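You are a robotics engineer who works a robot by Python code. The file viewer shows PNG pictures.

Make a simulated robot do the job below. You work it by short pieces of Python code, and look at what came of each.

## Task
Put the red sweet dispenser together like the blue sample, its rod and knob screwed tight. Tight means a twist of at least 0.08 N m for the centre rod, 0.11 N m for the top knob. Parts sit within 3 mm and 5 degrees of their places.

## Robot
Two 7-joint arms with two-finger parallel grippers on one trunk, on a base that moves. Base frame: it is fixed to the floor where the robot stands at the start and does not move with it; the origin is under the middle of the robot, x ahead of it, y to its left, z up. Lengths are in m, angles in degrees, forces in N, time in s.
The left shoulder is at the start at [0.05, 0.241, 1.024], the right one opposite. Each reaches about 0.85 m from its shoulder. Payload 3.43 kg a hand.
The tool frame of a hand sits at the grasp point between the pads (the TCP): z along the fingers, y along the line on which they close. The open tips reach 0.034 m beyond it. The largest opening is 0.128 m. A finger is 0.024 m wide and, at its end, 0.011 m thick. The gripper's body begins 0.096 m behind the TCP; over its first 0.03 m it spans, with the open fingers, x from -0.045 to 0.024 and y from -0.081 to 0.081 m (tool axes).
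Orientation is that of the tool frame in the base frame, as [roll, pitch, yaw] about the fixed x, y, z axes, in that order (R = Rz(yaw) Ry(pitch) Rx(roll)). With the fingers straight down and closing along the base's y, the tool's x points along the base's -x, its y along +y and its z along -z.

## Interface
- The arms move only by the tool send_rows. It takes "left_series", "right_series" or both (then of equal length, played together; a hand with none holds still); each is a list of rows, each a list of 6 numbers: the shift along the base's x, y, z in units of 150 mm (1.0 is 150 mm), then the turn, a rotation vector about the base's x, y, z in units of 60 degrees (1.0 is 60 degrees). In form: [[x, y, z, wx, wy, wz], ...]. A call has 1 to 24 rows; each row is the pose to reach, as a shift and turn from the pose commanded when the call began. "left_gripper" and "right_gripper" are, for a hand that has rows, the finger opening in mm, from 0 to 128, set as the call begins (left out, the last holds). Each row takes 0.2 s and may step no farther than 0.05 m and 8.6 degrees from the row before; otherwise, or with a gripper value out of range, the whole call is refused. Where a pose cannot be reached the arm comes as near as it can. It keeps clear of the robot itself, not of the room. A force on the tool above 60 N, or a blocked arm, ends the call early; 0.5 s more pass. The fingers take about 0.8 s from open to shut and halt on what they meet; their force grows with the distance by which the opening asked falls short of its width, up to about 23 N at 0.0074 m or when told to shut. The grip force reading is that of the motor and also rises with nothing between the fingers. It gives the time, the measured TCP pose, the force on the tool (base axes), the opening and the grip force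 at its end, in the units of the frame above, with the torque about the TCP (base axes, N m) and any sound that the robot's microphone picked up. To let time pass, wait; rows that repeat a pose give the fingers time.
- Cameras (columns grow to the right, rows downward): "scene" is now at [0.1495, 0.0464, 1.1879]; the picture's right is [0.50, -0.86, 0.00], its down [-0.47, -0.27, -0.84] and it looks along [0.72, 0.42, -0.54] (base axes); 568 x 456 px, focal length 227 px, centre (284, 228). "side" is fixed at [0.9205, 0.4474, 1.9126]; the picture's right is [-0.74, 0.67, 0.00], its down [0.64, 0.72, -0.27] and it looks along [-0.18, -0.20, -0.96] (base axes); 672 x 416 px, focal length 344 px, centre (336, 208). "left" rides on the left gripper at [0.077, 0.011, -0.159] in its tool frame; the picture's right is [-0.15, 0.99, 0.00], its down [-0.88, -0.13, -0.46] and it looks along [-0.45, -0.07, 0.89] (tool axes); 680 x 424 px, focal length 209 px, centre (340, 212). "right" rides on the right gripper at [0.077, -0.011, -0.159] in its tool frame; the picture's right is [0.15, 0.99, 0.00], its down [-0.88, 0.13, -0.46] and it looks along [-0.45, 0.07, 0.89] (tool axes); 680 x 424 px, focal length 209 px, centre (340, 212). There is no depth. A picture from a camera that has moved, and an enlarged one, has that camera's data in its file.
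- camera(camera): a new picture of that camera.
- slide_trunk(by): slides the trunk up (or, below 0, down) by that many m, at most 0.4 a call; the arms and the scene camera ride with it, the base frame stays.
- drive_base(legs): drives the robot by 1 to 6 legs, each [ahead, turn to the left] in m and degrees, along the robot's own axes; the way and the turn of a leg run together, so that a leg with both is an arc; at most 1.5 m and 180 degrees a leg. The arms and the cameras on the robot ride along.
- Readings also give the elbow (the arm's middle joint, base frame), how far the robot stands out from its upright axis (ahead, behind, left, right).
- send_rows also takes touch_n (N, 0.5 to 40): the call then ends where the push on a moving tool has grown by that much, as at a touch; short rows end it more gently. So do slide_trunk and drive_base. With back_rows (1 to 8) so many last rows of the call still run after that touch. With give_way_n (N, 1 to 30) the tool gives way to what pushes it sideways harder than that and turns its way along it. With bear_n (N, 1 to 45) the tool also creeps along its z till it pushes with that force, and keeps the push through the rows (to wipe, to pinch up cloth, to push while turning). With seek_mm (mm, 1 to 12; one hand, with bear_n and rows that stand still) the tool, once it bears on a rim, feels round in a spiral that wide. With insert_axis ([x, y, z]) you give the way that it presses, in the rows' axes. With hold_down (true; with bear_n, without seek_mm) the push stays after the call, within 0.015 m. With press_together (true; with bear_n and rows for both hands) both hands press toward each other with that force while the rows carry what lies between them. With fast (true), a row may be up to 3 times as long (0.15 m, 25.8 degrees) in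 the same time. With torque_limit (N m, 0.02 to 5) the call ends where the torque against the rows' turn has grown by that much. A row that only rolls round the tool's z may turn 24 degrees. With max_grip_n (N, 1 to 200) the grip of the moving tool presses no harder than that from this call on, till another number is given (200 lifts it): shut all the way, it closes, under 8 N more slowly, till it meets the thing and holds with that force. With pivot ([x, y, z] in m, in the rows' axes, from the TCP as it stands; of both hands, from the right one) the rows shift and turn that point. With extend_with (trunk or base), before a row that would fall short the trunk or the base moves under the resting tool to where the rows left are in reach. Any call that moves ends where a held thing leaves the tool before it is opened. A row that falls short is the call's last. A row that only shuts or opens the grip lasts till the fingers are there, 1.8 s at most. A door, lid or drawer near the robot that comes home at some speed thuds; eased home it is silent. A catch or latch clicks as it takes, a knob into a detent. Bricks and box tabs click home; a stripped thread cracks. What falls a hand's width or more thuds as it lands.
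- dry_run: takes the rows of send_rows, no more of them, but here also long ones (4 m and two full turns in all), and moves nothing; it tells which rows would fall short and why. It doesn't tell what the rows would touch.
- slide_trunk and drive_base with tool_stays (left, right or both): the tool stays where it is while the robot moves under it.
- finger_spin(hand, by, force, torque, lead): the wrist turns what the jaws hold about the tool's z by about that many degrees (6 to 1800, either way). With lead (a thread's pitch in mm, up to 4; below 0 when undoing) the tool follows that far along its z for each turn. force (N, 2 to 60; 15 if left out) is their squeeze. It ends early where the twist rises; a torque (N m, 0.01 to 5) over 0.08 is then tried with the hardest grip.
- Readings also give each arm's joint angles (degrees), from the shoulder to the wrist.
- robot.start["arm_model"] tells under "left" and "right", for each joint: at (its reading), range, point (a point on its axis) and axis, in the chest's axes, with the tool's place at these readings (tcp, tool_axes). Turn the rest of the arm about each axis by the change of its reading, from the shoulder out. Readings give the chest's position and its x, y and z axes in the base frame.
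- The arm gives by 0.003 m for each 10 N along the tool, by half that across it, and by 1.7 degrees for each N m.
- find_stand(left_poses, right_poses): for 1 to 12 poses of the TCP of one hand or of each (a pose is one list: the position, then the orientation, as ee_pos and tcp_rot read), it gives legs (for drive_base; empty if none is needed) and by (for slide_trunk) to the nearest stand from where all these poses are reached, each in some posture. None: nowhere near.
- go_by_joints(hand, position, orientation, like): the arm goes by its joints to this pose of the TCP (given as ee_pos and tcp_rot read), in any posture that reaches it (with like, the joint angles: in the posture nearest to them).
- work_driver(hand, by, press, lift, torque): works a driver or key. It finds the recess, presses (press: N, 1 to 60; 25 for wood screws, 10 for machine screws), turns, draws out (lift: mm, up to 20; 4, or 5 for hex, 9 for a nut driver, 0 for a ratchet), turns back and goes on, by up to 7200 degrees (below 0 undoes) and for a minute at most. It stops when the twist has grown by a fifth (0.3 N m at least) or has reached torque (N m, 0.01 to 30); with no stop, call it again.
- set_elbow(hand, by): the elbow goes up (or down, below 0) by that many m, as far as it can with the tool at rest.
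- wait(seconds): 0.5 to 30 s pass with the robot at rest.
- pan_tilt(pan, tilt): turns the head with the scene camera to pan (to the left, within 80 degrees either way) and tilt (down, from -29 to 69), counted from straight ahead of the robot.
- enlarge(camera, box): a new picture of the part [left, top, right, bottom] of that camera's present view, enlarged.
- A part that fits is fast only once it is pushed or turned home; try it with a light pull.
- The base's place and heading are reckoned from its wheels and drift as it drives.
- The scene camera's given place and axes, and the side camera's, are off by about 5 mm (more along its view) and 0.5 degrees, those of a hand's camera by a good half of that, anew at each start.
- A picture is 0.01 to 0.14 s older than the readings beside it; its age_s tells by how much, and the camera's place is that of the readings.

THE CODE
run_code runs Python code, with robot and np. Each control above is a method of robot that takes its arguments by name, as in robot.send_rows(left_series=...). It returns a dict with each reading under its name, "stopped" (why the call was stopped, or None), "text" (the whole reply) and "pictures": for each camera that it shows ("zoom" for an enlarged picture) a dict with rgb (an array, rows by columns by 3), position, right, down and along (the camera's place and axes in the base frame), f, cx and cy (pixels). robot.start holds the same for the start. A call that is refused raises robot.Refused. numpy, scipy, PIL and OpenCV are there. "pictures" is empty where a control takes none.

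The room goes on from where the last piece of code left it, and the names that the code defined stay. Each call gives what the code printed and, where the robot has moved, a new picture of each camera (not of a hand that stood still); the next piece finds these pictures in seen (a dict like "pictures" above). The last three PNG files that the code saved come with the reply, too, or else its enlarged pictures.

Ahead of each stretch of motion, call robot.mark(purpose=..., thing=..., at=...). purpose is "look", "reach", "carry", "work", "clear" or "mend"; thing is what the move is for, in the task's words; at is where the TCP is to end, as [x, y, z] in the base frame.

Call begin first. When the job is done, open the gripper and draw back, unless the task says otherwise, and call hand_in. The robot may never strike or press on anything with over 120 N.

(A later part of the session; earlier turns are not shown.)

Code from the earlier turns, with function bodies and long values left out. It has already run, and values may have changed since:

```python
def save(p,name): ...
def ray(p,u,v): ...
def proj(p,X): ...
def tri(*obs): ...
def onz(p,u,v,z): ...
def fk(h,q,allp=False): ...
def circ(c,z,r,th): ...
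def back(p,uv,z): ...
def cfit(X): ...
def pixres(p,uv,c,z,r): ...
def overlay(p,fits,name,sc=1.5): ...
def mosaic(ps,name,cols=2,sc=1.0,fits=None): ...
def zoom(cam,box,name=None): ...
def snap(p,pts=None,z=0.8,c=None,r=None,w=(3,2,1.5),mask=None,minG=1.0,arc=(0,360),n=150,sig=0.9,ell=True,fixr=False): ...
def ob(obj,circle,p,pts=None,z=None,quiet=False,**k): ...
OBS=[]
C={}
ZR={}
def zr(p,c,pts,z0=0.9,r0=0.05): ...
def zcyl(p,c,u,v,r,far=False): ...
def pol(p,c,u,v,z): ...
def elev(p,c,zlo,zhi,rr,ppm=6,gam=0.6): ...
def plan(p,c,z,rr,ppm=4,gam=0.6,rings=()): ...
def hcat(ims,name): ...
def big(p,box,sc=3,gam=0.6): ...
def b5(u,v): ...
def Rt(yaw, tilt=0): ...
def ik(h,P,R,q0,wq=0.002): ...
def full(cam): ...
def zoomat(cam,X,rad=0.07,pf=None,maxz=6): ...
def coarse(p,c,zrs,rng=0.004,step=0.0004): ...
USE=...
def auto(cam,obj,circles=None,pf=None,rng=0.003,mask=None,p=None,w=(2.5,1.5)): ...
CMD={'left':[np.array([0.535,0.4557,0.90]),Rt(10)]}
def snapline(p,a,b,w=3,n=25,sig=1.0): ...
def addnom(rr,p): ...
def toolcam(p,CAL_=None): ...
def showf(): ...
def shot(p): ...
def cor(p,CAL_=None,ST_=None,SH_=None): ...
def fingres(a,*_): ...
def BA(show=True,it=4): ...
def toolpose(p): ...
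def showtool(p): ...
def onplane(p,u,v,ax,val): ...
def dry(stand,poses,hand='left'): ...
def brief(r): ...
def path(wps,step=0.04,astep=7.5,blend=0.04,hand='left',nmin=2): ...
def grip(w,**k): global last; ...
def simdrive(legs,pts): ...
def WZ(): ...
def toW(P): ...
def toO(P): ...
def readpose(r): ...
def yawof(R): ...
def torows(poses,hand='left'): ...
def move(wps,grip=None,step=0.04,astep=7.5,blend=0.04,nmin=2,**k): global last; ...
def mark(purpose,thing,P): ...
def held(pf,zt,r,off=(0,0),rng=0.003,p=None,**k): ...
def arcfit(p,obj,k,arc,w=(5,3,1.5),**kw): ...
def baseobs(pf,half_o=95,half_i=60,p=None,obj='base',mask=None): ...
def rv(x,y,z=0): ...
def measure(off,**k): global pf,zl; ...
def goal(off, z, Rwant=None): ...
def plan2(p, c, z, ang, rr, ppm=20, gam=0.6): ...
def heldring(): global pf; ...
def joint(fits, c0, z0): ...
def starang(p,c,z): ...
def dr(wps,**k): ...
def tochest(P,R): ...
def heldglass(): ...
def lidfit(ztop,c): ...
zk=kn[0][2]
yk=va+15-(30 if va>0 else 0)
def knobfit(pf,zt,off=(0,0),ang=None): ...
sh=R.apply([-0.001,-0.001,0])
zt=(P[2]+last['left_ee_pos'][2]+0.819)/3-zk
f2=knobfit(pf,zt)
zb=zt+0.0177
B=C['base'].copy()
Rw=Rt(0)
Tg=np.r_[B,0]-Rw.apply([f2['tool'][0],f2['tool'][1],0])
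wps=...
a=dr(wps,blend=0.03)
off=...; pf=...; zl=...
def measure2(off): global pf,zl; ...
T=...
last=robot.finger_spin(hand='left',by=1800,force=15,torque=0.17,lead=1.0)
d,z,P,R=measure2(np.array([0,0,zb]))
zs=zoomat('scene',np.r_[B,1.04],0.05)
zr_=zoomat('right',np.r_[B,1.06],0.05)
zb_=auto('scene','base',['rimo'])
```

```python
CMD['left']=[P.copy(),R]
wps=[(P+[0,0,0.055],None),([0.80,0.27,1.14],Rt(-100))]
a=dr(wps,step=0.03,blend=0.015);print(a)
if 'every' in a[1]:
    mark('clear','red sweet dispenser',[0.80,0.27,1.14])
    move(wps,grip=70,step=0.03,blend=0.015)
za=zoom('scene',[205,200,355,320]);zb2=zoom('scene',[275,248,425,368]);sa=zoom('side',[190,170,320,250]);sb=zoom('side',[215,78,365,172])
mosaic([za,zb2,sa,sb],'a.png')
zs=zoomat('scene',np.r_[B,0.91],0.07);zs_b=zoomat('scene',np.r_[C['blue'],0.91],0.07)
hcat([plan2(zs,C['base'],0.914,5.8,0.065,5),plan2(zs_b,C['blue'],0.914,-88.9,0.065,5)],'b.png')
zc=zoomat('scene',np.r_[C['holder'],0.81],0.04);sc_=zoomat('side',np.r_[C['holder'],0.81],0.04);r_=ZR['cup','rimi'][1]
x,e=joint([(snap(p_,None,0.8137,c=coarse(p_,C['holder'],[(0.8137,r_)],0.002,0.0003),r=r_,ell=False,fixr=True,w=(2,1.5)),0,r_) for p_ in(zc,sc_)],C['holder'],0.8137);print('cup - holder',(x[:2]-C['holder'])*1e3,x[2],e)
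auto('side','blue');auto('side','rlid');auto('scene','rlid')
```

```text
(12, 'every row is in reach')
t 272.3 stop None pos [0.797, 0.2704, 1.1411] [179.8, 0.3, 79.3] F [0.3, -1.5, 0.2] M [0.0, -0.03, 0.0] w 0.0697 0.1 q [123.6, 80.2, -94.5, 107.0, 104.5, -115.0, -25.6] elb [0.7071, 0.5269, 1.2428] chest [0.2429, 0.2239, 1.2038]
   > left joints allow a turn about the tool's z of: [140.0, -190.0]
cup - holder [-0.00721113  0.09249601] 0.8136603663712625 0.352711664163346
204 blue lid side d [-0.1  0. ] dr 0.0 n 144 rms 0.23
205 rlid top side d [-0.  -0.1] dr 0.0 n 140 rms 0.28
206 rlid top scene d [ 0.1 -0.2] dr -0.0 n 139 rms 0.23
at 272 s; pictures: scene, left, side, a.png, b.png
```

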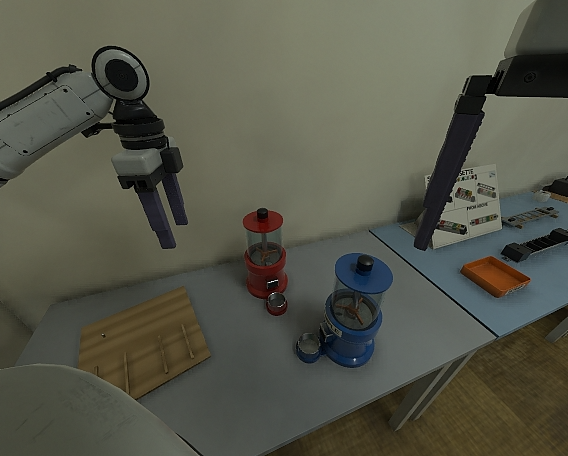

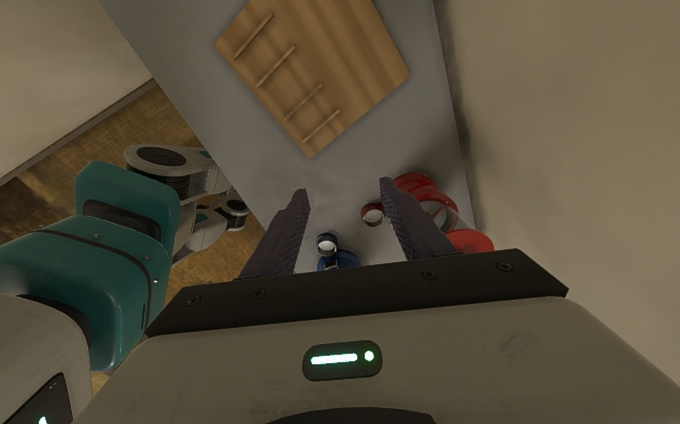

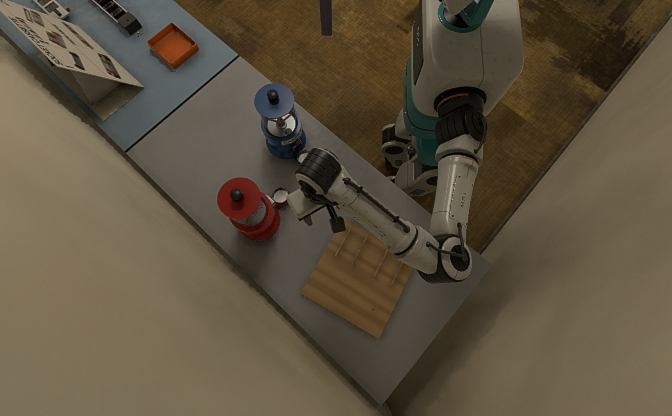

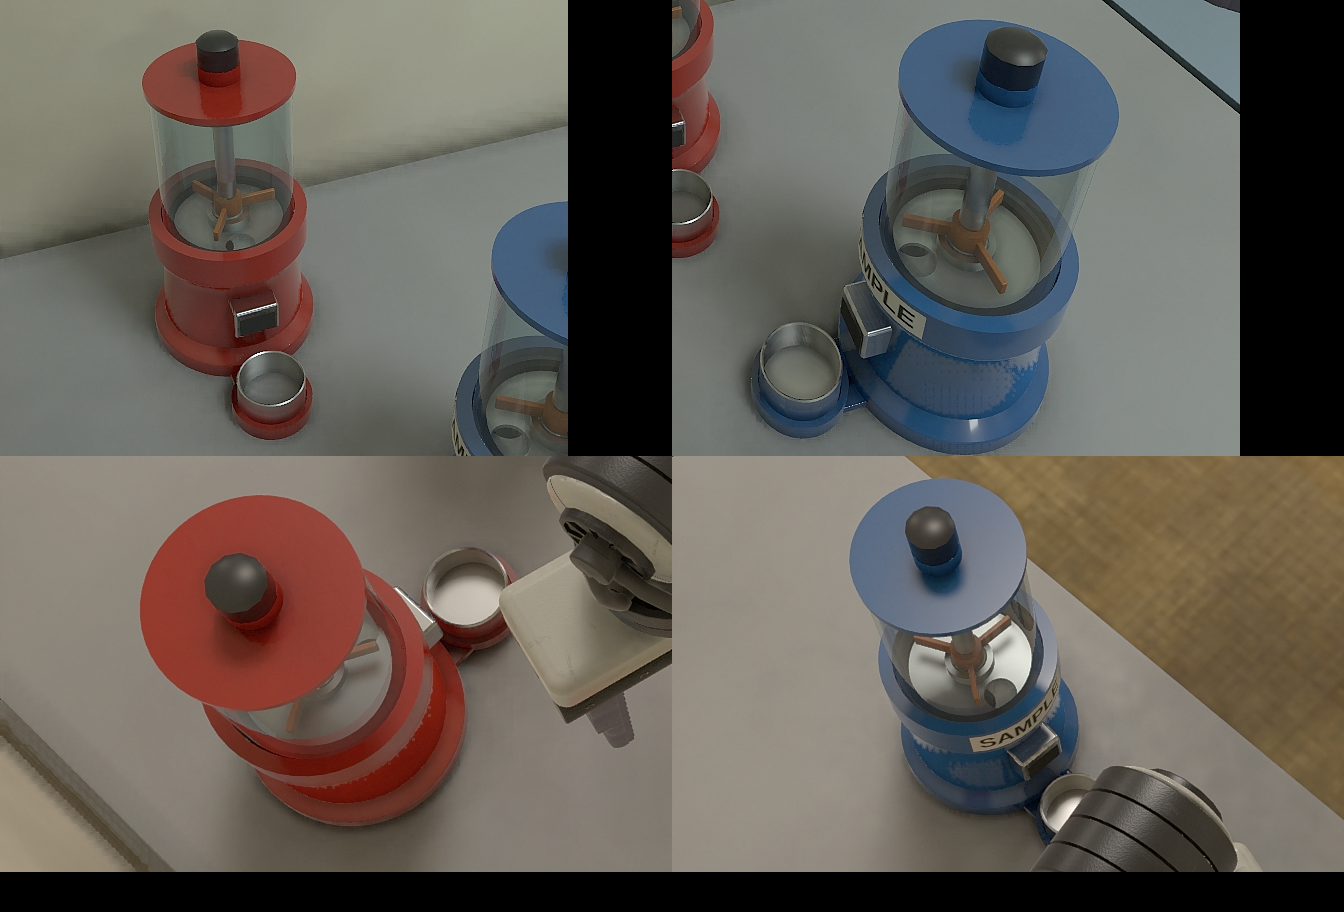

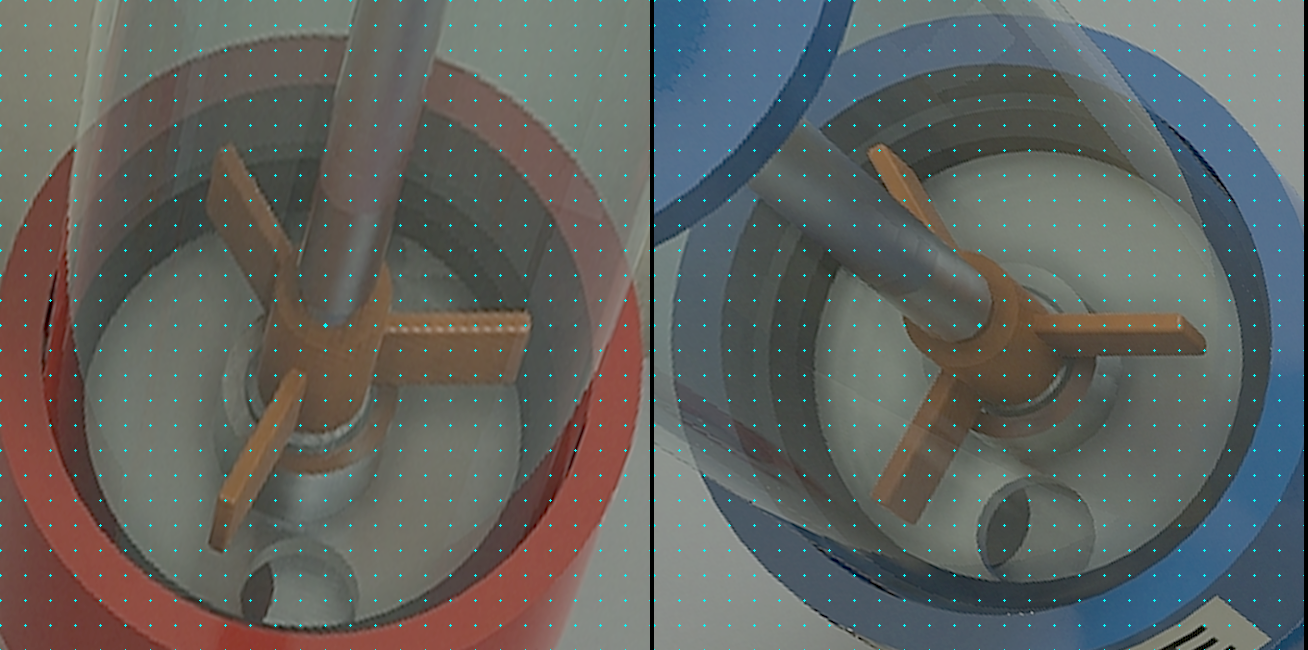

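Request:
hand_in()

```text
Handed in.
```

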